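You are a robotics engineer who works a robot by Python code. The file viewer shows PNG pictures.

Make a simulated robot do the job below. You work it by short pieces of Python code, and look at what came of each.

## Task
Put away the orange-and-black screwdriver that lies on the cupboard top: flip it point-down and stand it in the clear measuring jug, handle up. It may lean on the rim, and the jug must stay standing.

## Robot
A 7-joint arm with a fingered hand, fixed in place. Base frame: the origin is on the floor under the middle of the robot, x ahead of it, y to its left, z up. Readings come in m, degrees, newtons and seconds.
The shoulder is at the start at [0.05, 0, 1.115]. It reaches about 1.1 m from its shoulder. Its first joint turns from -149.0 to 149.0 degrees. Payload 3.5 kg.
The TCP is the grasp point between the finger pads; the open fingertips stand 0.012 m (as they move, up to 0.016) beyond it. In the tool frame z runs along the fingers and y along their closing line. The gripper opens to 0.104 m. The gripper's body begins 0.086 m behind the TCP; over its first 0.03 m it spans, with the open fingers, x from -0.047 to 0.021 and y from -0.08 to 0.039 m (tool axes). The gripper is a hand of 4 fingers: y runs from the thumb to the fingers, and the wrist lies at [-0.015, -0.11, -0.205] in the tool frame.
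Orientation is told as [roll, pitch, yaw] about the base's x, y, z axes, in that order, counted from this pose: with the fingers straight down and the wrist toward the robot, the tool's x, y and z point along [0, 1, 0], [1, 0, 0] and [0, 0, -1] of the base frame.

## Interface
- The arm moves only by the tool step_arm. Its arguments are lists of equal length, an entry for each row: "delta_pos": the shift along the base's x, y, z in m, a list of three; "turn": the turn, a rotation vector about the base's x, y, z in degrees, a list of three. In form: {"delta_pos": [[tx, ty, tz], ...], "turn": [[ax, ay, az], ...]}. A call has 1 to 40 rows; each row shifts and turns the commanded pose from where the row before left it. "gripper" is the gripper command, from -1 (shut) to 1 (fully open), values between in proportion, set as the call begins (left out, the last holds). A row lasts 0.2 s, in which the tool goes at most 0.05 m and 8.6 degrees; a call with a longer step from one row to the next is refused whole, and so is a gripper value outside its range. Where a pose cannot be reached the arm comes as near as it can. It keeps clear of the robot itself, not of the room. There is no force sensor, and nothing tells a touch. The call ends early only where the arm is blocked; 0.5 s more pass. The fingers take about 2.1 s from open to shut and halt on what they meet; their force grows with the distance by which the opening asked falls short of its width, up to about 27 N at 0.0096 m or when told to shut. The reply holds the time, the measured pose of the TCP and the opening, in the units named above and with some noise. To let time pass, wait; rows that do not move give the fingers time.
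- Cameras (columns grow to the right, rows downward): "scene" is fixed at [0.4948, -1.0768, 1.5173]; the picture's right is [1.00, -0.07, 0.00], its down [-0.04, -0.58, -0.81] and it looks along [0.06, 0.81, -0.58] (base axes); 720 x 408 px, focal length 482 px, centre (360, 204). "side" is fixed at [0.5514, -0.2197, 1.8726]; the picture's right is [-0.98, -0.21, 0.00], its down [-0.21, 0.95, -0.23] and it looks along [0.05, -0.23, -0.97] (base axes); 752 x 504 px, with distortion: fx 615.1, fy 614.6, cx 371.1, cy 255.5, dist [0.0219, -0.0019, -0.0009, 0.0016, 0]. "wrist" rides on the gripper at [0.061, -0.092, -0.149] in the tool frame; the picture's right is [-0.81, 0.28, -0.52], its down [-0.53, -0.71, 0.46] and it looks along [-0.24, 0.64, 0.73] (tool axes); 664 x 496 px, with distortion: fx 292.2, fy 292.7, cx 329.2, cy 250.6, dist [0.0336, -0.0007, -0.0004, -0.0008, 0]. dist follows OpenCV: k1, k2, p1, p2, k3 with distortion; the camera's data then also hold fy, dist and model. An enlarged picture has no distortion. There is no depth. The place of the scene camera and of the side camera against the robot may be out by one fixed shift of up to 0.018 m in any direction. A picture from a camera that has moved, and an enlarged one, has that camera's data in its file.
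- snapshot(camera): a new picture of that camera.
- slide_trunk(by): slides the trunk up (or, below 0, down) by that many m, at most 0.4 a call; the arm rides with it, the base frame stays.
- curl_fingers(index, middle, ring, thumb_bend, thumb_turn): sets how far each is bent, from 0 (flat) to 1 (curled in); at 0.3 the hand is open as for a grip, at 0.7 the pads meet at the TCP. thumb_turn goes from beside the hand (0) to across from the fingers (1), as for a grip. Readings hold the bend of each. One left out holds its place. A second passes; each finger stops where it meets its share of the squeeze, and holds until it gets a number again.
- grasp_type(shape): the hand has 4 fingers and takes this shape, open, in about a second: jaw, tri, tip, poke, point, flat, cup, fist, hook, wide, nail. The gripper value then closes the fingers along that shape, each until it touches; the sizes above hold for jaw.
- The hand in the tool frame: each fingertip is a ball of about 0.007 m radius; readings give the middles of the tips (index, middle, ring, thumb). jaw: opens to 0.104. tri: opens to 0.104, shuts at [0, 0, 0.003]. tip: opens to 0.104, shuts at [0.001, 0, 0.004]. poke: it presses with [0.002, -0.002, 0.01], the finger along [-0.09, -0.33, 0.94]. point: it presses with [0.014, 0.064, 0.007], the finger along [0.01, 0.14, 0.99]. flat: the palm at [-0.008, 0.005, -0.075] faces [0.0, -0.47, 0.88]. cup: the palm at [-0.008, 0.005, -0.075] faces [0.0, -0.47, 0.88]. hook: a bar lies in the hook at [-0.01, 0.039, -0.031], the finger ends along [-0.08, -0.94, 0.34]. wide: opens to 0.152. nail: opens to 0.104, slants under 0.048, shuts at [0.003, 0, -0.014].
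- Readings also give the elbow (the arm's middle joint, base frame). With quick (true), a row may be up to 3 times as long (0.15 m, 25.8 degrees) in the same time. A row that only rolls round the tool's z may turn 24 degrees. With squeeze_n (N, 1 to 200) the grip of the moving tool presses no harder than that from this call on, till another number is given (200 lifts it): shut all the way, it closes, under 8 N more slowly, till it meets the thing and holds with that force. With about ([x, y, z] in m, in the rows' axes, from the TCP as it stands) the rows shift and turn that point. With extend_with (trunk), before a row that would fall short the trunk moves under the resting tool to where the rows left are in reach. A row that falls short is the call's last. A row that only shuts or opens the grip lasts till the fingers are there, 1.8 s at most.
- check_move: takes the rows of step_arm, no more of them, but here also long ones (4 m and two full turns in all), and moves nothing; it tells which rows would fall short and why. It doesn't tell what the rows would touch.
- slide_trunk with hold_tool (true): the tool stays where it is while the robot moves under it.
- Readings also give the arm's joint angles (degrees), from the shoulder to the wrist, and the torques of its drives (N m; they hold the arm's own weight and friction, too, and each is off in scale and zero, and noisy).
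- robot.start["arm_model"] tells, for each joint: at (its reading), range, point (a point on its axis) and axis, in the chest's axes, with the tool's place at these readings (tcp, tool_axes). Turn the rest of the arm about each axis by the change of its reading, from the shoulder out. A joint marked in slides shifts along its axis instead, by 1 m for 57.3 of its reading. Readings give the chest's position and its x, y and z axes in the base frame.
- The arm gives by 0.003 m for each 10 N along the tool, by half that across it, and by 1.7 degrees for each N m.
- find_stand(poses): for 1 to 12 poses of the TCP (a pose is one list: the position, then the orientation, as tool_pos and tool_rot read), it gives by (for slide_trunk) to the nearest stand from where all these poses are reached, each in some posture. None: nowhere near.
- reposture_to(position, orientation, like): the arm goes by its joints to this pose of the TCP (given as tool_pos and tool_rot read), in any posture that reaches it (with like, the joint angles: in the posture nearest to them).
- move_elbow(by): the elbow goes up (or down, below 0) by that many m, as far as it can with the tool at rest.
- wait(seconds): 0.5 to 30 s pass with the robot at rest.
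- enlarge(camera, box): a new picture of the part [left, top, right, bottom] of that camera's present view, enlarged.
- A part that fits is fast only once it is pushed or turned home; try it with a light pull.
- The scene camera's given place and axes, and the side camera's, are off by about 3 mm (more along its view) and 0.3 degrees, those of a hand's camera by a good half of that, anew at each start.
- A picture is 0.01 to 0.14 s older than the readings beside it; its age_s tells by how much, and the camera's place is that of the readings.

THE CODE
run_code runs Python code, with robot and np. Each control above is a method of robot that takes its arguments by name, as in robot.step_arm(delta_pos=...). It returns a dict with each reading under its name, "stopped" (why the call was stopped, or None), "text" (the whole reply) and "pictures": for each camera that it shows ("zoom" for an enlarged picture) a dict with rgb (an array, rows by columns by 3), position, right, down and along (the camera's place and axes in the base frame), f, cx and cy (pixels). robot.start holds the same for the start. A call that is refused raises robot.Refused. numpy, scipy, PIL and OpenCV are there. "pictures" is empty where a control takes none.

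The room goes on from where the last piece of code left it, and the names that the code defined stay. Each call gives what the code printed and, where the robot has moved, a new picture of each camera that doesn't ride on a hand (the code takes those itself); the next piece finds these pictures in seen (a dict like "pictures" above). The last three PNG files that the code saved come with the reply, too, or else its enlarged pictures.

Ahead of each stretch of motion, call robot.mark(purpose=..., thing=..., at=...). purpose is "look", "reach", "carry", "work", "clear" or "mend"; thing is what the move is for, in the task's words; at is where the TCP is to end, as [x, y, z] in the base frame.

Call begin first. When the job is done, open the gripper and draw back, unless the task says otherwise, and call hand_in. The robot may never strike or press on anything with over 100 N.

Request:
begin()

```text
The code runs in /workdir/runs/start0.
time: 0.0
tool_pos: [0.3062, -0.577, 1.2107]
tool_rot: [-0.1, 0.0, 0.0]
finger_gap: 0.1034
shape: jaw
bend: [0.3, 0.3, 0.3, 0.3, 0.97]
fingertips: [[0.006, 0.0582, 0.003], [-0.0108, 0.0593, 0.0048], [-0.0274, 0.059, 0.0001], [0.0, -0.0582, 0.0015]]
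joint angles: [76.1, 116.3, 7.6, 8.4, 36.8, -103.0, -63.2]
joint torques: [1.69, 19.25, 17.54, 12.91, 0.51, 0.6, 0.13]
elbow: [0.1731, -0.5071, 1.3746]
trunk travel left (down, up): [-0.6, 0.11]
chest position: [-0.0004, -0.001, 1.1151]
chest axes: [[1.0, 0.0, 0.0009], [0.0, 1.0, 0.0005], [-0.0009, -0.0005, 1.0]]
at 0 s; pictures: scene, side
```

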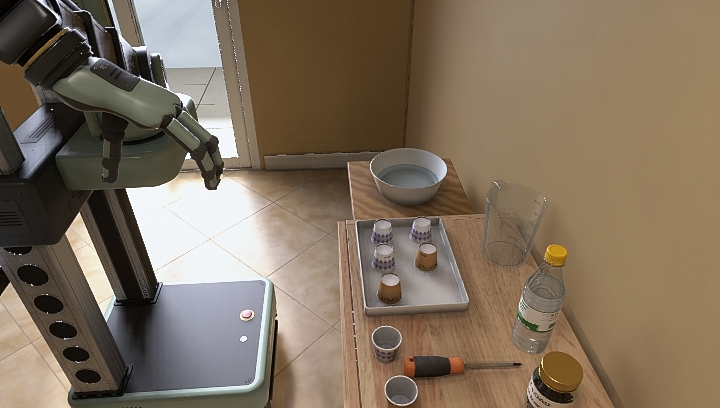

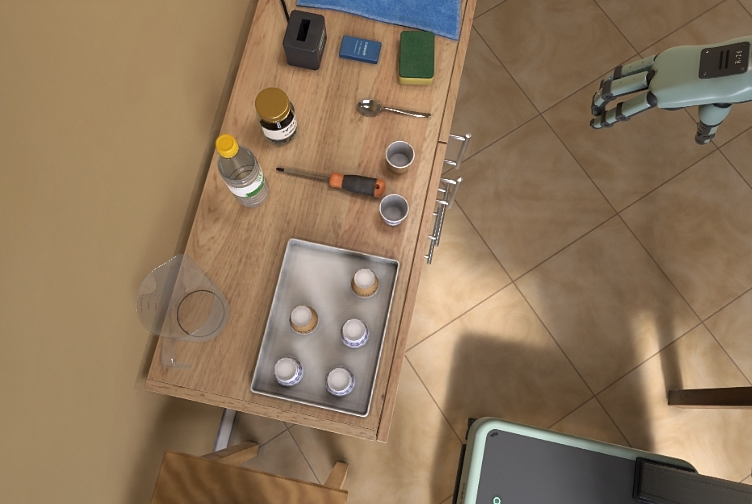

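```python
import json
print({k:(v if k not in('pictures',) else None) for k,v in robot.start.items()})
for c,p in robot.start['pictures'].items():
    print(c,{k:v for k,v in p.items() if k!='rgb'})
z1=robot.enlarge(camera='side',box=[260,130,430,240])
z2=robot.enlarge(camera='scene',box=[360,310,540,408])
z3=robot.enlarge(camera='scene',box=[450,165,590,285])
for z in (z1,z2,z3):
    print({k:(v if k!='rgb' else v.shape) for k,v in z['pictures']['zoom'].items()})
```

```text
{'stopped': None, 'text': 'time: 0.0\ntool_pos: [0.3062, -0.577, 1.2107]\ntool_rot: [-0.1, 0.0, 0.0]\nfinger_gap: 0.1034\nshape: jaw\nbend: [0.3, 0.3, 0.3, 0.3, 0.97]\nfingertips: [[0.006, 0.0582, 0.003], [-0.0108, 0.0593, 0.0048], [-0.0274, 0.059, 0.0001], [0.0, -0.0582, 0.0015]]\njoint angles: [76.1, 116.3, 7.6, 8.4, 36.8, -103.0, -63.2]\njoint torques: [1.69, 19.25, 17.54, 12.91, 0.51, 0.6, 0.13]\nelbow: [0.1731, -0.5071, 1.3746]\ntrunk travel left (down, up): [-0.6, 0.11]\nchest position: [-0.0004, -0.001, 1.1151]\nchest axes: [[1.0, 0.0, 0.0009], [0.0, 1.0, 0.0005], [-0.0009, -0.0005, 1.0]]', 'time': 0.0, 'tool_pos': [0.3062, -0.577, 1.2107], 'tool_rot': [-0.1, 0.0, 0.0], 'finger_gap': 0.1034, 'shape': 'jaw', 'bend': [0.3, 0.3, 0.3, 0.3, 0.97], 'fingertips': [[0.006, 0.0582, 0.003], [-0.0108, 0.0593, 0.0048], [-0.0274, 0.059, 0.0001], [0.0, -0.0582, 0.0015]], 'joint angles': [76.1, 116.3, 7.6, 8.4, 36.8, -103.0, -63.2], 'joint torques': [1.69, 19.25, 17.54, 12.91, 0.51, 0.6, 0.13], 'elbow': [0.1731, -0.5071, 1.3746], 'trunk travel left (down, up)': [-0.6, 0.11], 'chest position': [-0.0004, -0.001, 1.1151], 'chest axes': [[1.0, 0.0, 0.0009], [0.0, 1.0, 0.0005], [-0.0009, -0.0005, 1.0]], 'pictures': None, 'arm_model': {'at': [76.07, 116.33, 7.62, 8.42, 36.84, -102.96, -63.2], 'range': [[-147.0,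 147.0], [38.0, 138.0], [0.0, 14.0], [0.0, 14.0], [-164.0, 164.0], [-115.0, 115.0], [-172.0, 172.0]], 'point': [[0.0508, 0.0005, -0.1294], [0.051, 0.0005, 0.0006], [0.1402, -0.3587, 0.1839], [0.1763, -0.5039, 0.258], [0.1763, -0.5039, 0.258], [0.198, -0.5909, 0.3024], [0.237, -0.5909, 0.2505]], 'axis': [[-0.0009, -0.0005, -1.0], [-0.9706, -0.2408, 0.001], [0.2162, -0.8697, 0.4438], [0.2162, -0.8697, 0.4438], [0.2162, -0.8697, 0.4438], [-0.7132, -0.4511, -0.5365], [0.6013, -0.0005, -0.799]], 'slides': [False, False, True, True, False, False, False], 'tcp': [0.3083, -0.576, 0.0971], 'tool_axes': [[0.0001, 1.0, -0.0005], [1.0, -0.0001, -0.0006], [-0.0006, -0.0005, -1.0]]}}
scene {'position': array([ 0.4948, -1.0768,  1.5173]), 'right': array([ 0.9973, -0.074 ,  0.    ]), 'down': array([-0.043 , -0.5797, -0.8137]), 'along': array([ 0.0602,  0.8114, -0.5813]), 'f': 481.8, 'cx': 360.0, 'cy': 204.0, 'age_s': 0.024}
wrist {'position': array([ 0.2155, -0.5144,  1.36  ]), 'right': array([ 0.2738, -0.8111,  0.5169]), 'down': array([-0.7122, -0.5322, -0.4578]), 'along': array([ 0.6463, -0.2428, -0.7234]), 'f': 292.2, 'cx': 329.2, 'cy': 250.6, 'fy': 292.7, 'dist': array([ 0.0336, -0.0007, -0.0004, -0.0008,  0.    ]), 'model': 'radial', 'age_s': 0.029}
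side {'position': array([ 0.5514, -0.2197,  1.8726]), 'right': array([-0.9773, -0.2118,  0.    ]), 'down': array([-0.2059,  0.9502, -0.2338]), 'along': array([ 0.0495, -0.2285, -0.9723]), 'f': 615.1, 'cx': 371.1, 'cy': 255.5, 'fy': 614.6, 'dist': array([ 0.0219, -0.0019, -0.0009,  0.0016,  0.    ]), 'model': 'radial', 'age_s': 0.052}
{'position': array([ 0.5514, -0.2197,  1.8726]), 'right': array([-0.9773, -0.2118,  0.    ]), 'down': array([-0.2059,  0.9502, -0.2338]), 'along': array([ 0.0495, -0.2285, -0.9723]), 'f': 2721.5, 'cx': 491.6, 'cy': 563.4, 'age_s': 0.052, 'rgb': (503, 752, 3)}
{'position': array([ 0.4948, -1.0768,  1.5173]), 'right': array([ 0.9973, -0.074 ,  0.    ]), 'down': array([-0.043 , -0.5797, -0.8137]), 'along': array([ 0.0602,  0.8114, -0.5813]), 'f': 1927.0, 'cx': 0.0, 'cy': -408.0, 'age_s': 0.024, 'rgb': (408, 720, 3)}
{'position': array([ 0.4948, -1.0768,  1.5173]), 'right': array([ 0.9973, -0.074 ,  0.    ]), 'down': array([-0.043 , -0.5797, -0.8137]), 'along': array([ 0.0602,  0.8114, -0.5813]), 'f': 1638.0, 'cx': -184.0, 'cy': 132.6, 'age_s': 0.024, 'rgb': (408, 720, 3)}
at 0 s; pictures: 002_zoom.png, 003_zoom.png, 004_zoom.png
```

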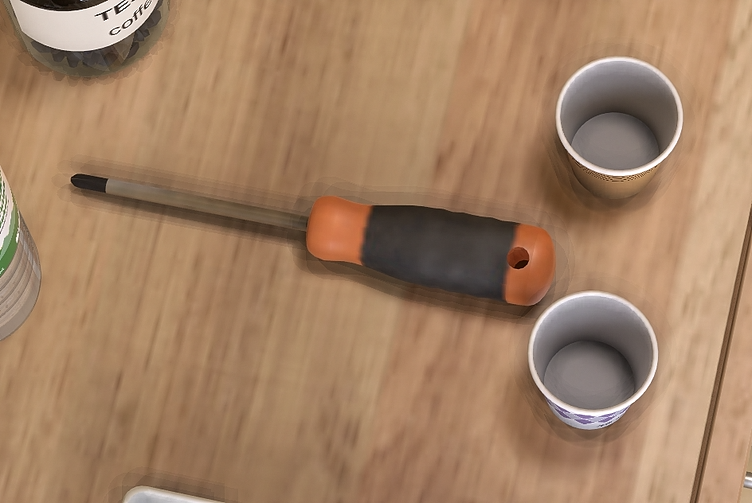

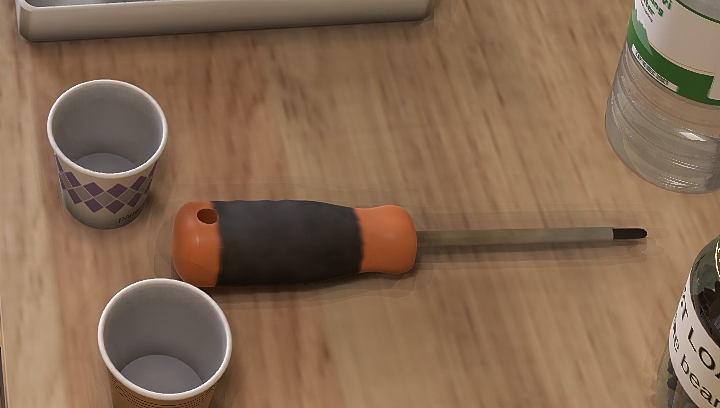

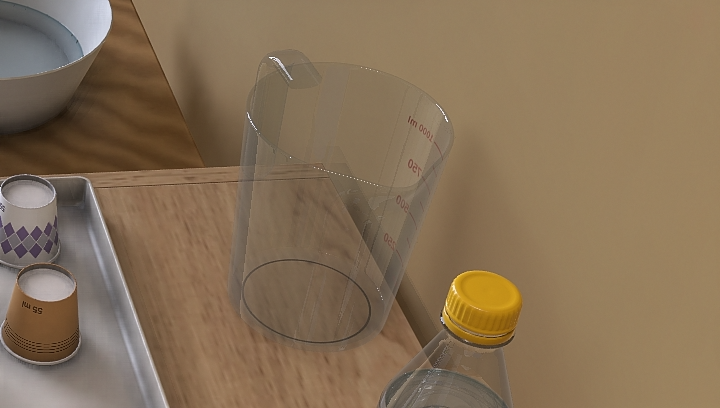

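```python
z4=robot.enlarge(camera='side',box=[115,240,265,380])
w=robot.snapshot(camera='wrist')
from PIL import Image
Image.fromarray(z4['pictures']['zoom']['rgb']).save('a.png')
Image.fromarray(w['pictures']['wrist']['rgb']).save('b.png')
import cv2
def ray(p,u,v):
    if 'dist' in p and p.get('dist') is not None:
        K=np.array([[p['f'],0,p['cx']],[0,p.get('fy',p['f']),p['cy']],[0,0,1]])
        x,y=cv2.undistortPoints(np.array([[[u,v]]],float),K,np.array(p['dist']))[0,0]
    else:
        x=(u-p['cx'])/p['f'];y=(v-p['cy'])/p['f']
    d=np.array(p['along'])+x*np.array(p['right'])+y*np.array(p['down'])
    return np.array(p['position']),d/np.linalg.norm(d)
def tri(*rs):
    A=np.zeros((3,3));b=np.zeros(3)
    for o,d in rs:
        M=np.eye(3)-np.outer(d,d);A+=M;b+=M@o
    x=np.linalg.solve(A,b)
    return x,[round(float(np.linalg.norm(np.cross(x-o,d))),4) for o,d in rs]
def onz(r,z):
    o,d=r;return o+d*(z-o[2])/d[2]
def proj(p,X):
    X=np.atleast_2d(X)-np.array(p['position'])
    c=np.stack([X@np.array(p['right']),X@np.array(p['down']),X@np.array(p['along'])],1)
    K=np.array([[p['f'],0,p['cx']],[0,p.get('fy',p['f']),p['cy']],[0,0,1]])
    return cv2.projectPoints(c,np.zeros(3),np.zeros(3),K,np.array(p.get('dist',np.zeros(5)),float))[0][:,0]
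Z1,Z2,Z3,Z4=[z['pictures']['zoom'] for z in (z1,z2,z3,z4)]
np.set_printoptions(precision=4,suppress=True)
for n,a,b in [('tip',(71,180),(647,233)),('shaft/black',(107,185),(612,234)),('neck',(307,224),(417,239)),('hole',(518,257),(206,215)),('cupA',(593,354),(107,127)),('cupB',(619,117),(165,340)),('butt',(555,267),(172,243))]:
    print(n,tri(ray(Z1,*a),ray(Z2,*b)))
print(Z4['f'],Z4['cx'],Z4['cy'])
```

```text
tip (array([ 0.8082, -0.5895,  0.8181]), [0.0009, 0.0009])
shaft/black (array([ 0.7927, -0.5899,  0.8196]), [0.001, 0.001])
neck (array([ 0.7079, -0.5894,  0.824 ]), [0.0008, 0.0008])
hole (array([ 0.6183, -0.5862,  0.8448]), [0.0017, 0.0017])
cupA (array([ 0.5808, -0.5487,  0.8577]), [0.0013, 0.0013])
cupB (array([ 0.5911, -0.6489,  0.8555]), [0.0012, 0.0012])
butt (array([ 0.604 , -0.5897,  0.8323]), [0.0014, 0.0014])
2211.0 1026.3 55.5
at 0 s; pictures: a.png, b.png
```

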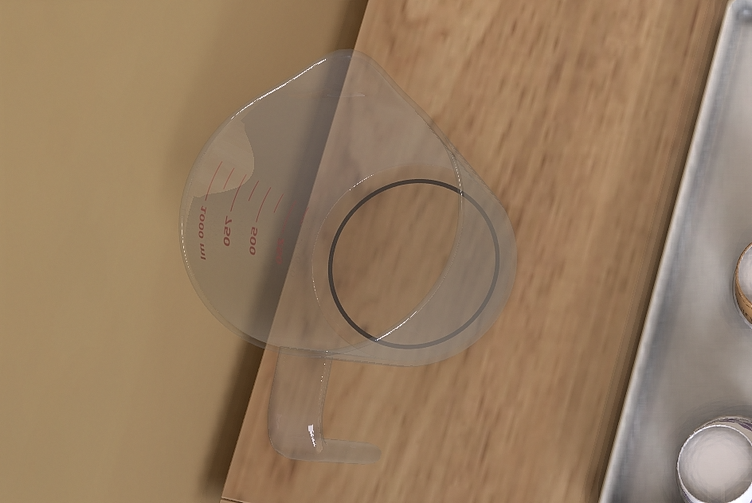

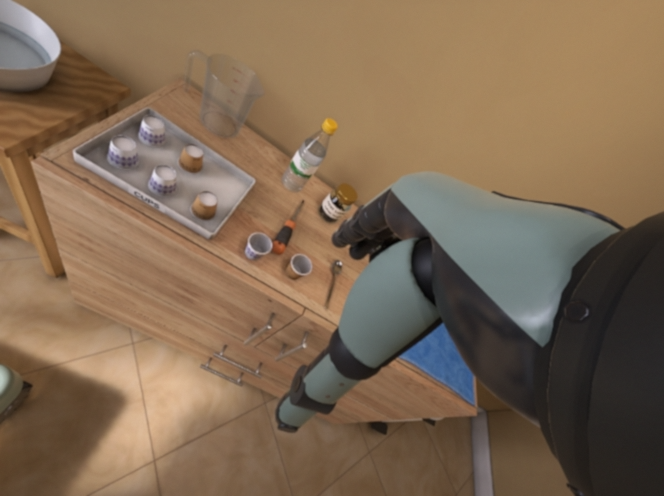

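```python
z5=robot.enlarge(camera='wrist',box=[230,185,360,295]);Z5=z5['pictures']['zoom']
z6=robot.enlarge(camera='wrist',box=[160,35,350,200]);Z6=z6['pictures']['zoom']
S=robot.start['pictures']
print('jug ring',tri(ray(Z4,414,264),ray(Z3,307,301)))
print('jug rim',tri(ray(Z4,322,216),ray(Z3,350,125)))
print('cap',tri(ray(S['side'],226,143),ray(S['scene'],557,250)))
print('jar',tri(ray(S['side'],272,102),ray(S['scene'],561,368)))
print('tray corners',tri(ray(S['side'],291,239),ray(S['scene'],468,304)),tri(ray(S['side'],399,261),ray(S['scene'],366,311)))
print('corner',tri(ray(S['side'],146,388),ray(S['scene'],513,213)),tri(ray(S['side'],387,441),ray(S['scene'],338,221)))
```

```text
jug ring (array([ 0.8708, -0.305 ,  0.814 ]), [0.0007, 0.0007])
jug rim (array([ 0.8721, -0.3051,  0.9533]), [0.0007, 0.0007])
cap (array([ 0.839 , -0.5391,  1.0292]), [0.0005, 0.0005])
jar (array([ 0.8192, -0.6694,  0.9179]), [0.0018, 0.0018])
tray corners (array([ 0.7462, -0.4628,  0.8344]), [0.0012, 0.0012]) (array([ 0.5532, -0.4646,  0.8329]), [0.0018, 0.0018])
corner (array([ 0.9307, -0.1655,  0.817 ]), [0.0051, 0.0051]) (array([ 0.5116, -0.1665,  0.8181]), [0.0017, 0.0017])
at 0 s; pictures: 007_zoom.png, 008_zoom.png
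```

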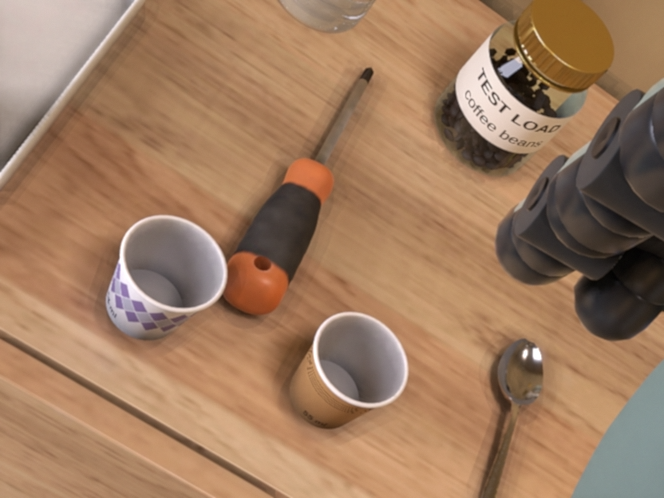

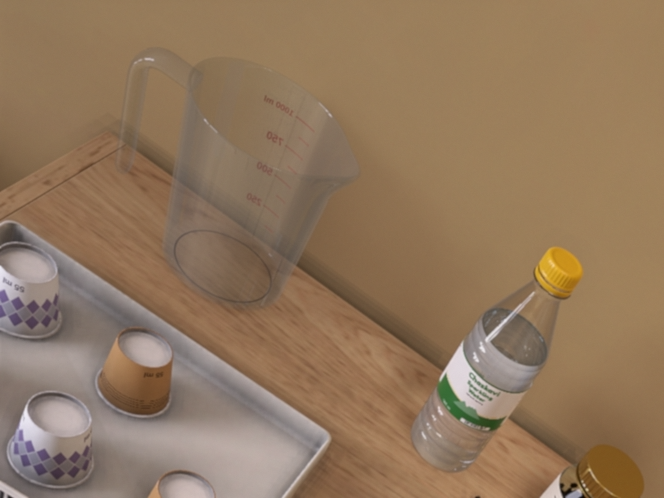

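```python
pts={'tip':((Z1,71,180),(Z2,647,233),(Z5,369,68)),
'hole':((Z1,518,257),(Z2,206,215),(Z5,263,263)),
'cupA':((Z1,593,354),(Z2,107,127),(Z5,173,263)),
'cupB':((Z1,619,117),(Z2,165,340),(Z5,360,360)),
'ring':((Z4,414,264),(Z3,307,301),(Z6,222,266)),
'cap':((S['side'],226,143),(S['scene'],557,250),(Z6,563,264))}
for n,(a,b,c) in pts.items():
    X,_=tri(ray(*a),ray(*b)); o,d=ray(*c)
    e=(o+d*((X-o)@d))-X
    print(n,X,'off',e,'px',proj(c[0],X)[0],c[1:],'dir',d)
# jug rim radius
for uv in [(181,215),(462,215),(322,351),(345,50)]:
    print(onz(ray(Z4,*uv),0.9533))
print('handle')
for uv in [(320,196),(315,261),(372,205),(362,266),(440,207),(430,289),(520,222),(505,303)]:
    print(uv,onz(ray(Z1,*uv),0.829))
print('cups')
for uv in [(529,354),(658,354),(593,291),(593,417),(556,117),(683,117),(619,57),(619,177)]:
    print(uv,onz(ray(Z1,*uv),0.857))
```

```text
tip [ 0.8082 -0.5895  0.8181] off [-0.0029  0.0122 -0.0045] px [390.9548  72.4992] (369, 68) dir [ 0.7313 -0.078  -0.6776]
hole [ 0.6183 -0.5862  0.8448] off [-0.0018  0.0116 -0.0027] px [286.6666 270.5962] (263, 263) dir [ 0.6096 -0.0915 -0.7874]
cupA [ 0.5808 -0.5487  0.8577] off [-0.0024  0.0114 -0.0022] px [198.4228 270.6383] (173, 263) dir [ 0.5836 -0.0368 -0.8112]
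cupB [ 0.5911 -0.6489  0.8555] off [-0.0006  0.0124 -0.0034] px [384.9753 369.5365] (360, 360) dir [ 0.5831 -0.19   -0.7899]
ring [ 0.8708 -0.305   0.814 ] off [-0.0066  0.0098 -0.0039] px [237.3929 266.4439] (222, 266) dir [ 0.7386  0.2496 -0.6262]
cap [ 0.839  -0.5391  1.0292] off [-0.0044  0.0124 -0.0085] px [584.7749 263.2654] (563, 264) dir [ 0.8767 -0.0173 -0.4806]
[ 0.9308 -0.2931  0.9533]
[ 0.8154 -0.3181  0.9533]
[ 0.8567 -0.2509  0.9533]
[ 0.8836 -0.3764  0.9533]
handle
(320, 196) [ 0.7055 -0.6007  0.829 ]
(315, 261) [ 0.7012 -0.573   0.829 ]
(372, 205) [ 0.6839 -0.6014  0.829 ]
(362, 266) [ 0.6821 -0.5749  0.829 ]
(440, 207) [ 0.6567 -0.6064  0.829 ]
(430, 289) [ 0.653  -0.5712  0.829 ]
(520, 222) [ 0.6235 -0.6069  0.829 ]
(505, 303) [ 0.6221 -0.5718  0.829 ]
cups
(529, 354) [ 0.6066 -0.5438  0.857 ]
(658, 354) [ 0.5573 -0.5545  0.857 ]
(593, 291) [ 0.5875 -0.5745  0.857 ]
(593, 417) [ 0.577  -0.5239  0.857 ]
(556, 117) [ 0.6168 -0.6431  0.857 ]
(683, 117) [ 0.5672 -0.6539  0.857 ]
(619, 57) [ 0.5974 -0.6737  0.857 ]
(619, 177) [ 0.5871 -0.6234  0.857 ]
at 0 s; pictures: none, as the robot has not moved
```

```python
from scipy.spatial.transform import Rotation as Rot
R0=np.array([[0,1,0],[1,0,0],[0,0,-1]],float).T
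def Rtool(rpy): return Rot.from_euler('xyz',rpy,degrees=True).as_matrix()@R0
st=robot.start
tips=np.array(st['tool_pos'])+np.array(st['fingertips'])@Rtool(st['tool_rot']).T
z7=robot.enlarge(camera='side',box=[575,55,745,165]);Z7=z7['pictures']['zoom']
z8=robot.enlarge(camera='scene',box=[85,115,245,205]);Z8=z8['pictures']['zoom']
def overlay(p,pts,name,r=None,col=(255,0,0)):
    im=np.ascontiguousarray(p['rgb'].copy())
    for X in np.atleast_2d(pts):
        u=proj(p,X)[0]
        rr=2 if r is None else int(round(r*p['f']/((X-p['position'])@p['along'])))
        cv2.circle(im,(int(round(u[0])),int(round(u[1]))),rr,col,1)
    Image.fromarray(im).save(name)
sh=np.array([0,0.012,0])
overlay(Z7,tips-sh,'a.png',0.007);overlay(Z8,tips-sh,'b.png',0.007)
print(tips,proj(Z7,tips-sh),proj(Z8,tips-sh))
```

```text
[[ 0.3644 -0.571   1.2077]
 [ 0.3655 -0.5878  1.2059]
 [ 0.3652 -0.6044  1.2106]
 [ 0.248  -0.577   1.2092]] [[ 86.8123 319.89  ]
 [ 88.5608 264.2808]
 [104.2108 199.4611]
 [540.1651 384.4607]] [[606.9954 293.3173]
 [601.941  333.9691]
 [586.6811 354.9852]
 [144.9926 318.9182]]
at 0 s; pictures: a.png, b.png
```

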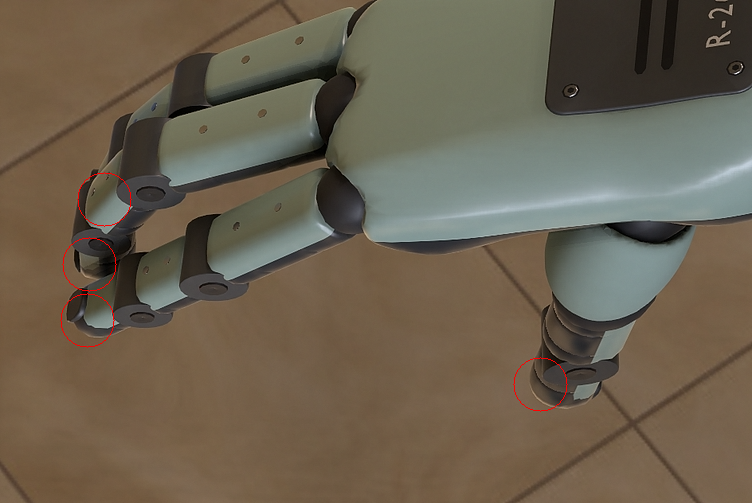

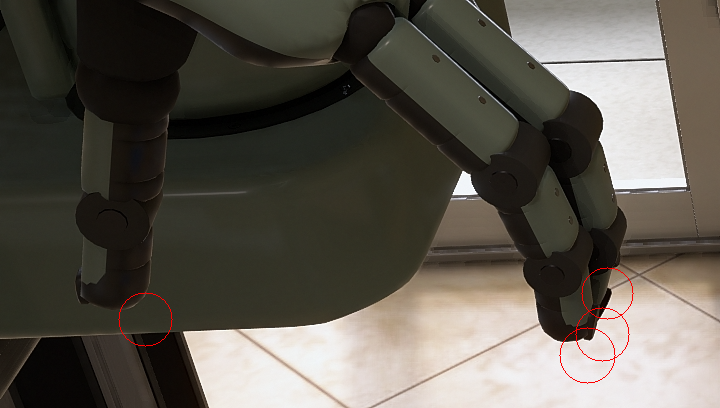

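```python
from scipy.optimize import least_squares
rows=[];rhs=[]
for n,(a,b,c) in pts.items():
    X,_=tri(ray(*a),ray(*b)); o,d=ray(*c); M=np.eye(3)-np.outer(d,d)
    rows.append(M*0.5);rhs.append(0.5*M@(o-X))
for P,T,uv in [(Z8,tips[3],(121,281)),(Z8,tips[2],(563,314)),(Z7,tips[3],(557,381)),(Z7,tips[0],(101,312))]:
    o,d=ray(P,*uv);M=np.eye(3)-np.outer(d,d);rows.append(M);rhs.append(M@(T-o))
sh=np.linalg.lstsq(np.vstack(rows),np.concatenate(rhs),rcond=None)[0];print('shift',sh,np.linalg.norm(sh))
AM=st['arm_model']
def fk(q,chest=np.array([0,0,1.115]),full=False):
    R=np.eye(3);t=np.zeros(3);P=[]
    for i in range(7):
        a=np.array(AM['axis'][i]);a=a/np.linalg.norm(a);p=np.array(AM['point'][i]);dq=q[i]-AM['at'][i]
        P.append(R@p+t+chest)
        if AM['slides'][i]: t=t+R@a*dq/57.3
        else:
            Ri=Rot.from_rotvec(a*np.radians(dq)).as_matrix()
            t=t+R@(p-Ri@p);R=R@Ri
    pos=R@np.array(AM['tcp'])+t+chest; Rt=R@np.array(AM['tool_axes']).T
    return (pos,Rt,P) if full else (pos,Rt)
def ik(pos,Rt,q0,chest=np.array([0,0,1.115])):
    def f(q):
        p,R=fk(q,chest);return np.r_[(p-pos)*100,Rot.from_matrix(R@Rt.T).as_rotvec()*30,(q[2]-q[3])*0.01]
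    r=least_squares(f,q0);return r.x
def rz(a):return Rot.from_euler('z',a,degrees=True).as_matrix()
def interp(p0,Ra,p1,Rb,n):
    rv=Rot.from_matrix(Rb@Ra.T).as_rotvec()
    return [(p0+(p1-p0)*k/n,Rot.from_rotvec(rv*k/n).as_matrix()@Ra) for k in range(1,n+1)]
def Rfinal(h,up):
    z=np.array([np.cos(np.radians(h)),np.sin(np.radians(h)),0]);x=np.array([0,0,1.0*up]);return np.stack([x,np.cross(z,x),z],1)
p0=np.array(st['tool_pos'])
for name,Rg,xg,Rf in [('A',rz(90)@R0,0.636,Rfinal(70,1)),('B',rz(-90)@R0,0.663,Rfinal(-70,-1))]:
    print(name);q=np.array(AM['at'])
    W=[(p0,R0),(np.array([xg,-0.5775,0.95]),Rg),(np.array([xg,-0.5775,0.82]),Rg),(np.array([xg,-0.5775,0.92]),Rg),(np.array([0.85,-0.28,1.15]),Rf),(np.array([0.85,-0.28,0.98]),Rf)]
    for a,b in zip(W[:-1],W[1:]):
        for p,R in interp(*a,*b,4):
            q=ik(p,R,q);print(p,np.round(q,1))
    r=robot.check_move(delta_pos=[list(b[0]-a[0]) for a,b in zip(W[:-1],W[1:])],turn=[list(Rot.from_matrix(b[1]@a[1].T).as_rotvec(degrees=True)) for a,b in zip(W[:-1],W[1:])])
    print(r['text'])
```

```text
shift [ 0.0022  0.0104 -0.0099] 0.014492239497101505
A
[ 0.3887 -0.5771  1.1455] [  69.2  109.1    9.1    9.1   38.8 -106.1  -79.5]
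[ 0.4711 -0.5773  1.0804] [  62.1  102.7   10.7   10.7   37.9 -110.4  -95.9]
[ 0.5535 -0.5774  1.0152] [  55.3   97.2   12.6   12.6   34.  -115.1 -113. ]
[ 0.636  -0.5775  0.95  ] [  48.9   92.5   14.7   14.7   27.  -119.2 -131.2]
[ 0.636  -0.5775  0.9175] [  48.9   90.5   14.7   14.7   26.5 -117.4 -132.3]
[ 0.636  -0.5775  0.885 ] [  48.9   88.4   14.7   14.7   26.1 -115.6 -133.3]
[ 0.636  -0.5775  0.8525] [  48.9   86.4   14.8   14.8   25.6 -113.7 -134.3]
[ 0.636  -0.5775  0.82  ] [  48.9   84.4   14.8   14.8   25.3 -111.9 -135.2]
[ 0.636  -0.5775  0.845 ] [  48.9   85.9   14.8   14.8   25.6 -113.3 -134.5]
[ 0.636  -0.5775  0.87  ] [  48.9   87.5   14.7   14.7   25.9 -114.7 -133.7]
[ 0.636  -0.5775  0.895 ] [  48.9   89.    14.7   14.7   26.2 -116.1 -133. ]
[ 0.636  -0.5775  0.92  ] [  48.9   90.6   14.7   14.7   26.5 -117.5 -132.2]
[ 0.6895 -0.5031  0.9775] [  46.7   90.6   15.5   15.5   50.2 -123.3  -92.7]
[ 0.743  -0.4288  1.035 ] [  44.7   89.8   14.9   14.9   72.9 -114.5  -55.6]
[ 0.7965 -0.3544  1.0925] [ 41.3  89.6  12.9  12.9  86.3 -94.8 -25.9]
[ 0.85 -0.28  1.15] [ 34.9  91.5  10.4  10.4  89.5 -67.9   1.6]
[ 0.85   -0.28    1.1075] [ 34.9  88.3  10.4  10.4  90.8 -67.9  -1.9]
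[ 0.85  -0.28   1.065] [ 34.9  85.1  10.4  10.4  92.1 -68.   -5.3]
[ 0.85   -0.28    1.0225] [ 34.9  81.9  10.6  10.6  93.3 -68.1  -8.7]
[ 0.85 -0.28  0.98] [ 34.9  78.8  10.8  10.8  94.6 -68.3 -12. ]
would fall short: row 1, 2, 3, 4 (row 1: the arm would meet the robot's body; short by 0.39 m and 84.0 degrees; another posture of the arm reaches the last pose; with extend_with the robot looks for a place from which the rows are in reach)
fingertips at the last pose, as now bent (base frame): [[0.907, -0.297, 0.987], [0.908, -0.296, 0.97], [0.906, -0.3, 0.953], [0.796, -0.258, 0.981]]
B
[ 0.3954 -0.5771  1.1455] [ 66.7 111.5   6.9   6.9  25.  -83.7 -40.7]
[ 0.4846 -0.5773  1.0804] [ 56.  105.4   6.8   6.8   7.1 -69.1 -11.3]
[ 0.5738 -0.5774  1.0152] [ 45.9  98.9   8.    8.  -14.1 -64.6  23.8]
[ 0.663  -0.5775  0.95  ] [ 38.1  93.   10.3  10.3 -30.1 -70.8  56.4]
[ 0.663  -0.5775  0.9175] [ 38.1  90.6  10.3  10.3 -30.5 -68.7  57.7]
[ 0.663  -0.5775  0.885 ] [ 38.1  88.1  10.3  10.3 -31.  -66.6  59. ]
[ 0.663  -0.5775  0.8525] [ 38.1  85.7  10.3  10.3 -31.6 -64.5  60.4]
[ 0.663  -0.5775  0.82  ] [ 38.1  83.2  10.4  10.4 -32.3 -62.4  61.9]
[ 0.663  -0.5775  0.845 ] [ 38.1  85.1  10.3  10.3 -31.8 -64.   60.8]
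[ 0.663  -0.5775  0.87  ] [ 38.1  87.   10.3  10.3 -31.3 -65.6  59.7]
[ 0.663  -0.5775  0.895 ] [ 38.1  88.9  10.3  10.3 -30.9 -67.2  58.6]
[ 0.663  -0.5775  0.92  ] [ 38.1  90.8  10.3  10.3 -30.5 -68.9  57.6]
[ 0.7097 -0.5031  0.9775] [ 27.5  91.5   9.2   9.2 -51.6 -63.   47.3]
[ 0.7565 -0.4288  1.035 ] [ 19.1  91.4   8.2   8.2 -69.6 -53.8  34.6]
[ 0.8033 -0.3544  1.0925] [ 13.8  91.8   7.3   7.3 -82.1 -40.   18. ]
[ 0.85 -0.28  1.15] [ 11.3  94.5   6.9   6.9 -79.  -22.1 -11.9]
[ 0.85   -0.28    1.1075] [ 11.3  90.7   6.8   6.8 -88.4 -21.7  -1.7]
[ 0.85  -0.28   1.065] [ 11.3  86.8   6.8   6.8 -98.  -21.9   8.6]
[ 0.85   -0.28    1.0225] [  11.3   83.1    6.9    6.9 -107.   -22.7   18.4]
[ 0.85 -0.28  0.98] [  11.3   79.3    7.1    7.1 -115.1  -24.1   27.1]
every row is in reach
fingertips at the last pose, as now bent (base frame): [[0.907, -0.263, 0.975], [0.908, -0.263, 0.992], [0.906, -0.259, 1.009], [0.796, -0.302, 0.981]]
at 0 s; pictures: scene, side
```

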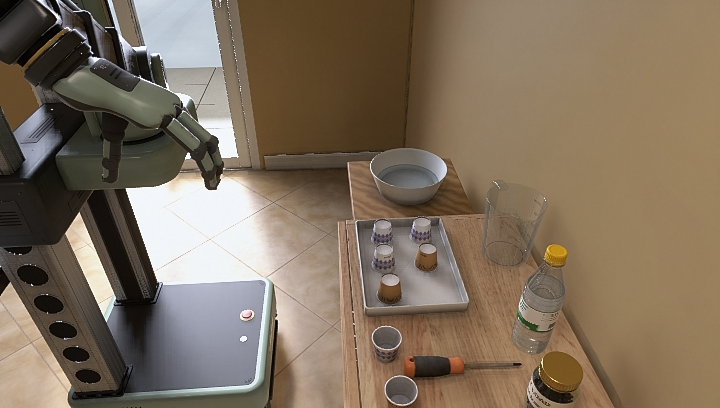

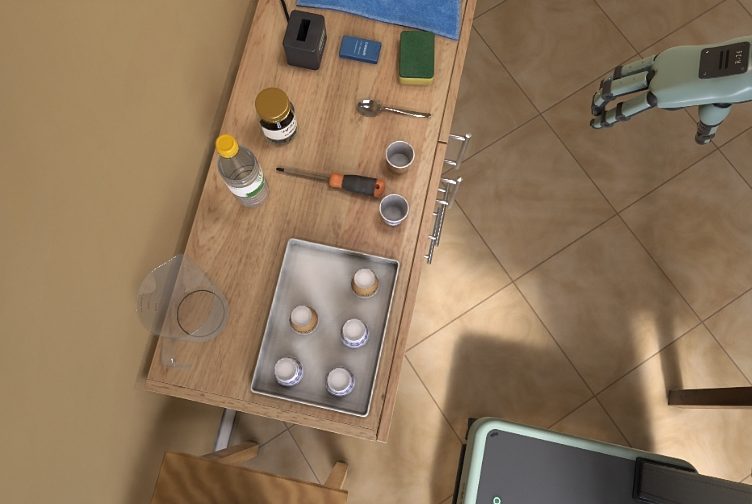

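```python
from scipy.ndimage import map_coordinates,gaussian_filter
def samp(P,X):
    uv=proj(P,X);g=P['rgb'].astype(float).mean(2)
    return map_coordinates(g,[uv[:,1],uv[:,0]],order=1,mode='nearest')
def patch(P,c,z,half=0.02,n=60,off=np.zeros(3)):
    xs,ys=np.meshgrid(np.linspace(-half,half,n)+c[0],np.linspace(-half,half,n)+c[1])
    X=np.stack([xs.ravel(),ys.ravel(),np.full(xs.size,z)],1)+off
    a=samp(P,X).reshape(n,n);a=gaussian_filter(a,1)-gaussian_filter(a,6);return (a-a.mean())/a.std()
for c in [(0.68,-0.535),(0.75,-0.54),(0.72,-0.635),(0.66,-0.64)]:
    best=max(((patch(Z1,c,z)*patch(Z2,c,z,off=np.array([dx,0,0]))).mean(),round(z,4),round(dx,4)) for z in np.arange(0.80,0.83,0.001) for dx in np.arange(-0.004,0.0041,0.001))
    print(c,best)
def circ(c,r,n=48):
    t=np.linspace(0,2*np.pi,n,endpoint=False);return np.stack([c[0]+r*np.cos(t),c[1]+r*np.sin(t),np.full(n,c[2])],1)
rim=np.array([0.8725,-0.3051,0.9533])
overlay(Z4,circ(rim,0.059),'a.png');overlay(Z3,circ(rim,0.059),'b.png');overlay(Z6,circ(rim+sh,0.059),'c.png')
```

```text
(0.68, -0.535) (np.float64(0.949309157254451), np.float64(0.814), np.float64(-0.003))
(0.75, -0.54) (np.float64(0.9937007605572376), np.float64(0.814), np.float64(-0.003))
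(0.72, -0.635) (np.float64(0.9771281131659705), np.float64(0.813), np.float64(-0.003))
(0.66, -0.64) (np.float64(0.9798438880660113), np.float64(0.813), np.float64(-0.003))
at 0 s; pictures: a.png, b.png, c.png
```

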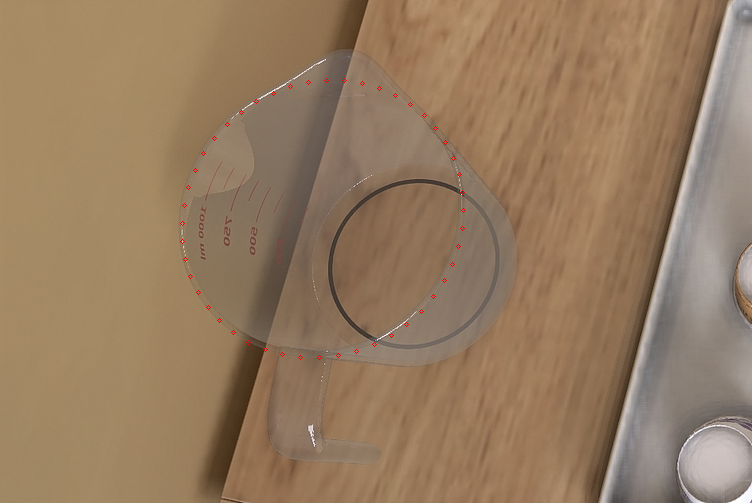

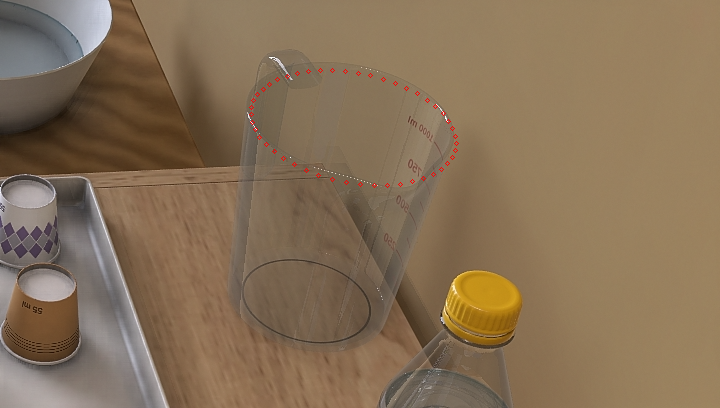

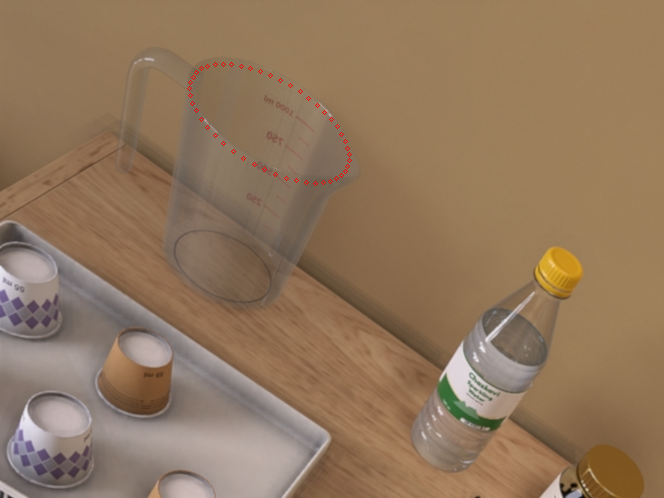

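```python
z9=robot.enlarge(camera='scene',box=[460,172,580,240]);Z9=z9['pictures']['zoom']
z10=robot.enlarge(camera='wrist',box=[172,40,282,122]);Z10=z10['pictures']['zoom']
def enh(P,name,s=1.6):
    im=P['rgb'].astype(float);im=(im-gaussian_filter(im,(25,25,0)))*3+128
    Image.fromarray(np.clip(im,0,255).astype(np.uint8)).save(name)
enh(Z9,'a.png');enh(Z10,'b.png');enh(Z4,'c.png')
```

```text
at 0 s; pictures: a.png, b.png, c.png
```

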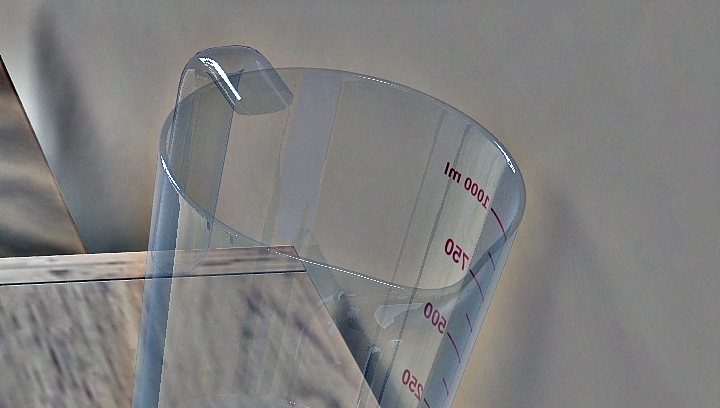

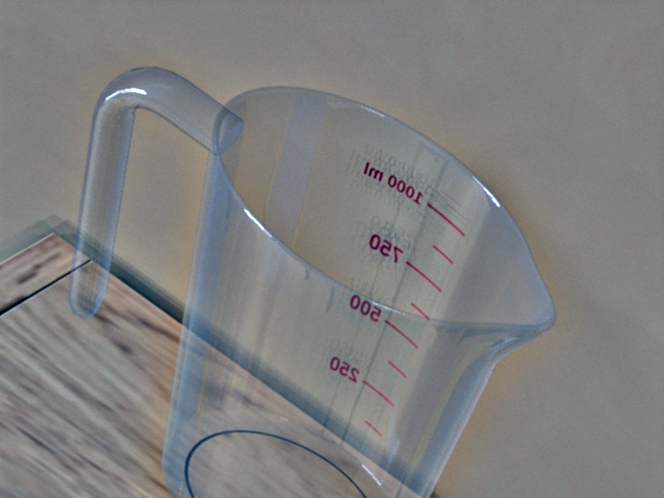

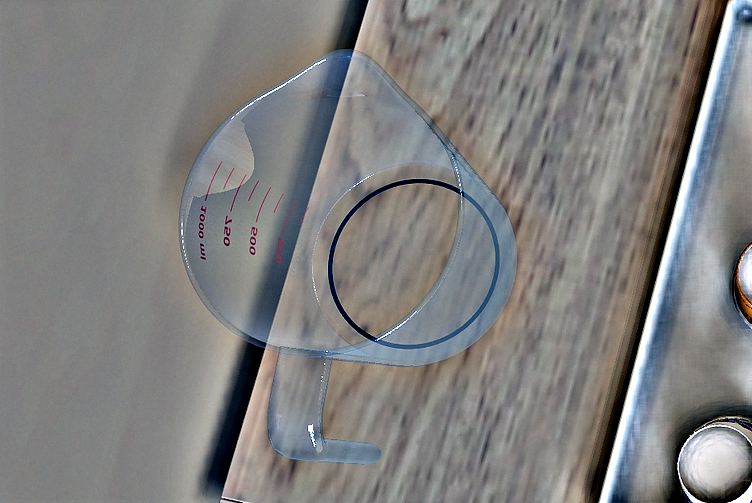

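```python
obs=[(Z9,sh,[(160,145),(170,113),(215,80),(290,68),(360,74),(420,93),(470,118),(510,158),(525,200),(170,182),(200,213),(240,237)]),
(Z10,np.zeros(3),[(214,140),(222,105),(270,86),(330,94),(400,120),(450,155),(495,200),(228,180),(255,222),(310,268),(370,302)]),
(Z4,sh,[(181,215),(190,170),(186,270),(215,318),(265,347),(325,352),(380,341),(420,310),(450,265),(463,210),(457,160)])]
def res(v):
    out=[]
    n=np.array([v[4],v[5],1.0])
    for P,s,uvs in obs:
        for uv in uvs:
            o,d=ray(P,*uv);o=o+s;X=o+d*((v[:3]-o)@n)/(d@n);out.append(np.linalg.norm(X-v[:3])-v[3])
    return out
r=least_squares(res,[0.875,-0.293,0.945,0.059,0,0]);print(r.x,np.std(r.fun))
print('spout',tri(ray(Z4,345,50),ray(Z9,440,290))[0]+sh)
o,d=ray(Z4,345,50);print(tri((o+sh,d),ray(Z10,553,322)))
o,d=ray(Z4,295,430);print('handle top',tri((o+sh,d),ray(Z10,138,70)))
print('inner bottom',[onz(ray(Z4,*uv),0.817)+sh for uv in [(313,265),(414,163),(516,265),(414,365)]])
```

```text
[ 0.8727 -0.2946  0.9482  0.0592  0.0026 -0.0194] 0.0008948117632857079
spout [ 0.8819 -0.3645  0.9492]
(array([ 0.8842, -0.3645,  0.9469]), [0.0009, 0.0009])
handle top (array([ 0.8608, -0.206 ,  0.9404]), [0.0013, 0.0013])
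inner bottom [array([ 0.9202, -0.2838,  0.8071]), array([ 0.8865, -0.342 ,  0.8071]), array([ 0.8249, -0.3044,  0.8071]), array([ 0.8596, -0.248 ,  0.8071])]
at 0 s; pictures: none, as the robot has not moved
```

```python
robot.mark(purpose='reach',thing='orange-and-black screwdriver',at=[0.643,-0.579,0.823])
r=robot.grasp_type(shape='tri');print(r['text'])
za=robot.enlarge(camera='scene',box=[85,105,245,200]);ZA=za['pictures']['zoom']
zb=robot.enlarge(camera='side',box=[575,45,745,160]);ZB=zb['pictures']['zoom']
im=(255*(ZA['rgb']/255.)**0.55).astype(np.uint8);Image.fromarray(im).save('a.png');Image.fromarray(ZB['rgb']).save('b.png')
```

```text
time: 0.9
tool_pos: [0.3062, -0.5767, 1.2111]
tool_rot: [0.0, 0.0, 0.0]
finger_gap: 0.1018
shape: tri
bend: [0.31, 0.3, 0.92, 0.3, 0.97]
fingertips: [[0.0077, 0.0578, 0.0027], [-0.0088, 0.0583, 0.0035], [-0.0248, -0.0068, -0.0504], [0.0, -0.0582, 0.0015]]
joint angles: [76.1, 116.4, 7.6, 8.4, 36.9, -103.0, -63.2]
joint torques: [1.37, 19.7, 17.58, 13.12, 0.46, 0.5, 0.05]
elbow: [0.1783, -0.5034, 1.371]
trunk travel left (down, up): [-0.6, 0.11]
chest position: [-0.0004, -0.001, 1.1151]
chest axes: [[1.0, 0.0, 0.0009], [0.0, 1.0, 0.0005], [-0.0009, -0.0005, 1.0]]
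at 1 s; pictures: scene, side, a.png, b.png
```

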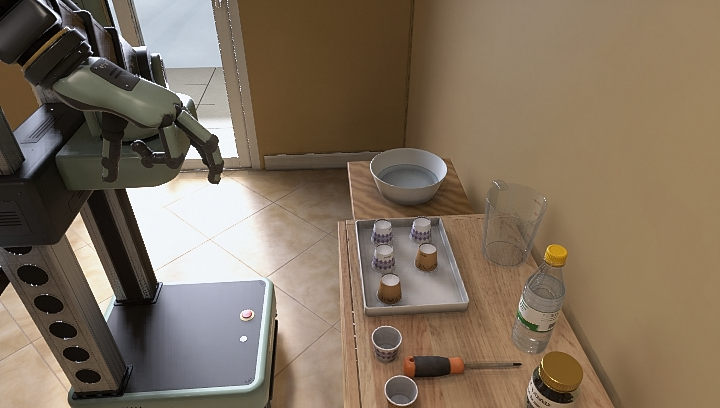

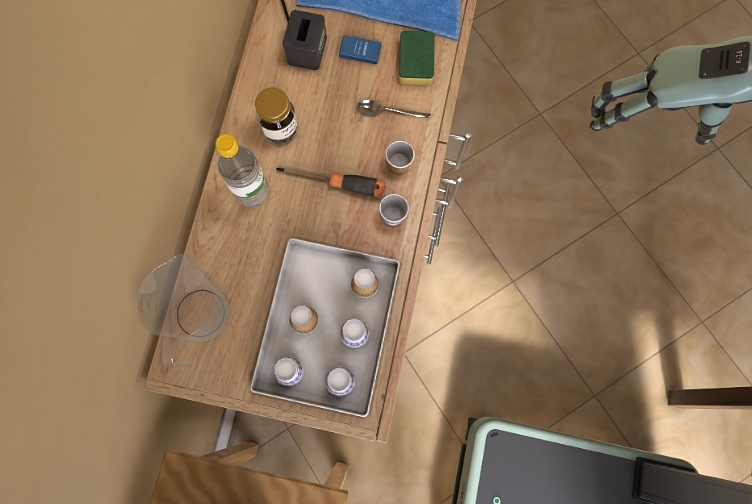

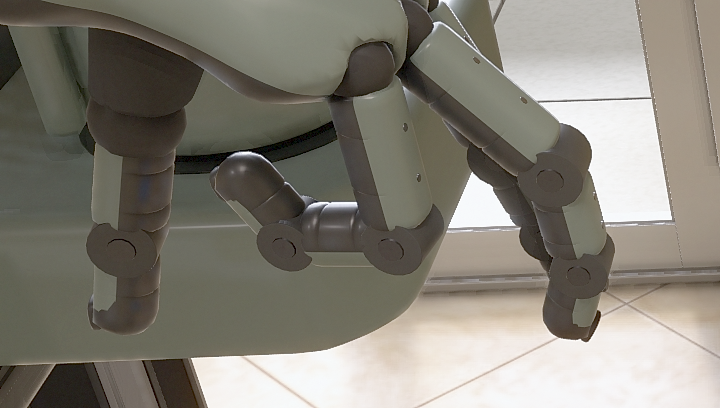

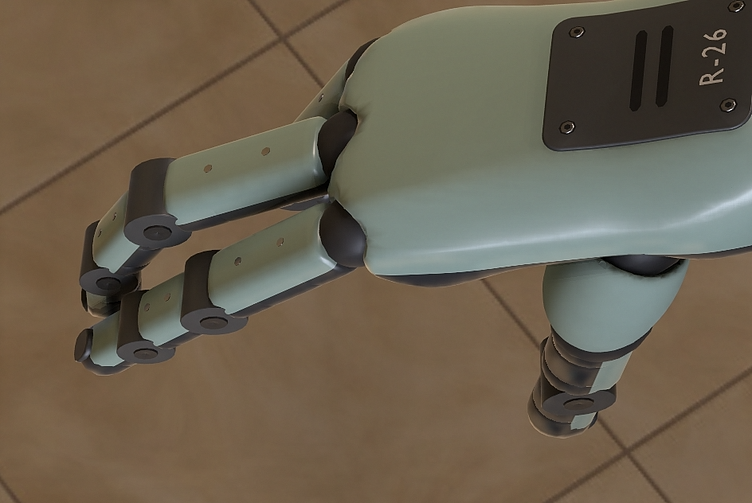

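```python
tp=np.array(r['tool_pos'])
def tool_pt(P,uv,xt):
    o,d=ray(P,*uv);o=o+sh;X=o+d*((tp[1]+xt)-o[1])/d[1];return R0.T@(X-tp)
for n,uv,xt in [('ring tip',(243,178),-0.0248),('ring PIP',(392,250),-0.038),('ring DIP',(283,248),-0.035),('mid PIP',(549,182),-0.019),('mid DIP',(578,276),-0.017),('mid tip',(570,314),-0.0088),('thumb tip',(130,308),0),('thumb IP',(120,250),-0.009)]:
    print(n,tool_pt(ZA,uv,xt))
for n,(a,b,c) in pts.items():
    print(n,tri(ray(*a),ray(*b))[0]+sh)
```

```text
ring tip [-0.0248 -0.0098 -0.0503]
ring PIP [-0.038  0.026 -0.036]
ring DIP [-0.035  -0.0009 -0.036 ]
mid PIP [-0.019   0.0619 -0.0431]
mid DIP [-0.017   0.0638 -0.0141]
mid tip [-0.0088  0.0574  0.0026]
thumb tip [ 0.     -0.06    0.0007]
thumb IP [-0.009  -0.0527 -0.0223]
tip [ 0.8105 -0.5791  0.8082]
hole [ 0.6206 -0.5758  0.8349]
cupA [ 0.5831 -0.5383  0.8478]
cupB [ 0.5933 -0.6386  0.8456]
ring [ 0.8731 -0.2946  0.8041]
cap [ 0.8412 -0.5287  1.0193]
at 1 s; pictures: none, as the robot has not moved
```

```python
def bez(P,t):
    P=[np.array(p,float) for p in P]
    while len(P)>1:P=[a+(b-a)*t for a,b in zip(P[:-1],P[1:])]
    return P[0]
def ease(n,a=0.25):
    t=(np.arange(n)+0.5)/n;v=np.minimum(1,np.minimum(t,1-t)/a);v=0.15+0.85*np.sin(v*np.pi/2);return np.cumsum(v)/v.sum()
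def torows(p,R,poses):
    dp=[];tu=[]
    for p1,R1 in poses:
        dp.append([float(x) for x in p1-p]);tu.append([float(x) for x in Rot.from_matrix(R1@R.T).as_rotvec(degrees=True)]);p,R=p1,R1
    return dp,tu
def slerp(Ra,Rb,t):return Rot.from_rotvec(Rot.from_matrix(Rb@Ra.T).as_rotvec()*t).as_matrix()@Ra
def mx(dp,tu):return max(np.linalg.norm(dp,axis=1)),max(np.linalg.norm(tu,axis=1))
cp=np.array([0.3062,-0.5769,1.2109]);cR=R0.copy()
Rg=rz(-90)@R0;ph=np.array([0.643,-0.579,0.885])
poses=[(bez([cp,[0.50,-0.578,1.14],[0.643,-0.579,1.04],ph],t),slerp(cR,Rg,min(1,t/0.93))) for t in ease(16)]
dp,tu=torows(cp,cR,poses);print(mx(dp,tu))
c=robot.check_move(delta_pos=dp,turn=tu);print(c['text'])
if 'every row is in reach' in c['text']:
    r=robot.step_arm(delta_pos=dp,turn=tu,gripper=0.08);print(r['text']);cp,cR=poses[-1]
    W1=robot.snapshot(camera='wrist')['pictures']['wrist'];Image.fromarray(W1['rgb']).save('a.png')
```

```text
(np.float64(0.04182152886976113), np.float64(7.13834224173434))
every row is in reach
fingertips at the last pose, as now bent (base frame): [[0.652, -0.637, 0.883], [0.635, -0.638, 0.882], [0.619, -0.572, 0.936], [0.644, -0.52, 0.884]]
time: 5.2
tool_pos: [0.6444, -0.5809, 0.8838]
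tool_rot: [0.1, 0.0, -90.0]
finger_gap: 0.0558
shape: tri
bend: [0.48, 0.48, 0.95, 0.49, 1.0]
fingertips: [[0.0093, 0.0347, 0.0042], [-0.009, 0.0365, 0.0045], [-0.0254, -0.0068, -0.0555], [0.0002, -0.0362, 0.0033]]
joint angles: [39.0, 88.1, 9.6, 10.3, -30.8, -66.0, 58.2]
joint torques: [1.14, 24.29, 0.72, 0.35, -0.66, 0.51, 0.11]
elbow: [0.5528, -0.4066, 1.0919]
joints allow a turn about the tool's z of: [70.0, -140.0]
trunk travel left (down, up): [-0.6, 0.11]
chest position: [-0.0003, -0.0004, 1.1145]
chest axes: [[1.0, 0.0, 0.0003], [0.0, 1.0, 0.0003], [-0.0003, -0.0003, 1.0]]
at 5 s; pictures: scene, side, a.png
```

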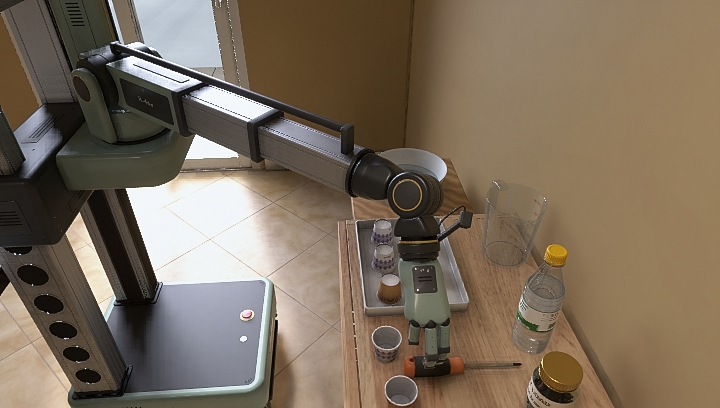

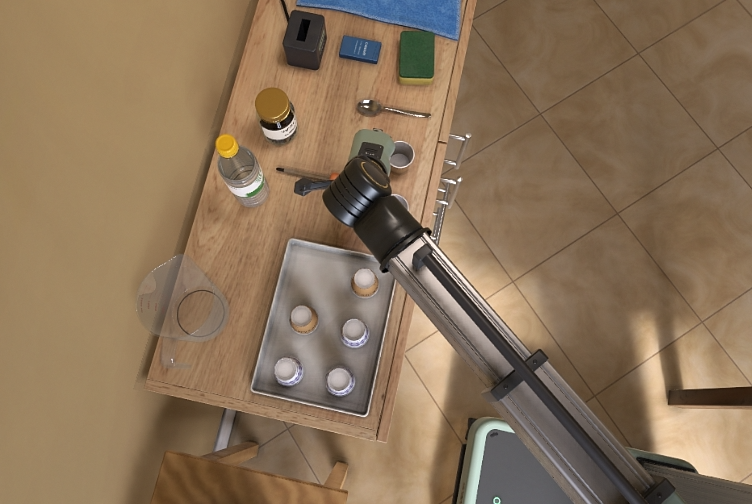

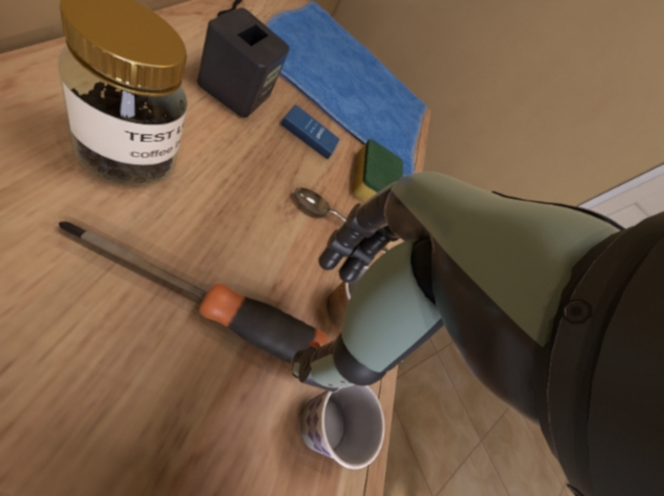

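```python
z11=robot.enlarge(camera='wrist',box=[40,200,400,480]);Z11=z11['pictures']['zoom']
z12=robot.enlarge(camera='scene',box=[360,300,540,408]);Z12=z12['pictures']['zoom']
M={n:tri(ray(*a),ray(*b))[0]+sh for n,(a,b,c) in pts.items()}
neck=tri(ray(Z1,307,224),ray(Z2,417,239))[0]+sh;butt=tri(ray(Z1,555,267),ray(Z2,172,243))[0]+sh;blk=tri(ray(Z1,107,185),ray(Z2,612,234))[0]+sh
overlay(Z11,np.vstack([M['tip'],blk,neck,butt,circ(M['cupA'],0.0255,16),circ(M['cupB'],0.0255,16)]),'a.png',col=(0,255,0))
tp=np.array(r['tool_pos']);tips=tp+np.array(r['fingertips'])@Rtool(r['tool_rot']).T
overlay(Z12,tips-sh,'b.png',0.007)
print(neck,butt,blk,W1['position'])
```

```text
[ 0.7101 -0.579   0.8141] [ 0.6062 -0.5793  0.8225] [ 0.7949 -0.5796  0.8097] [ 0.7056 -0.488   1.0344]
at 5 s; pictures: a.png, b.png
```

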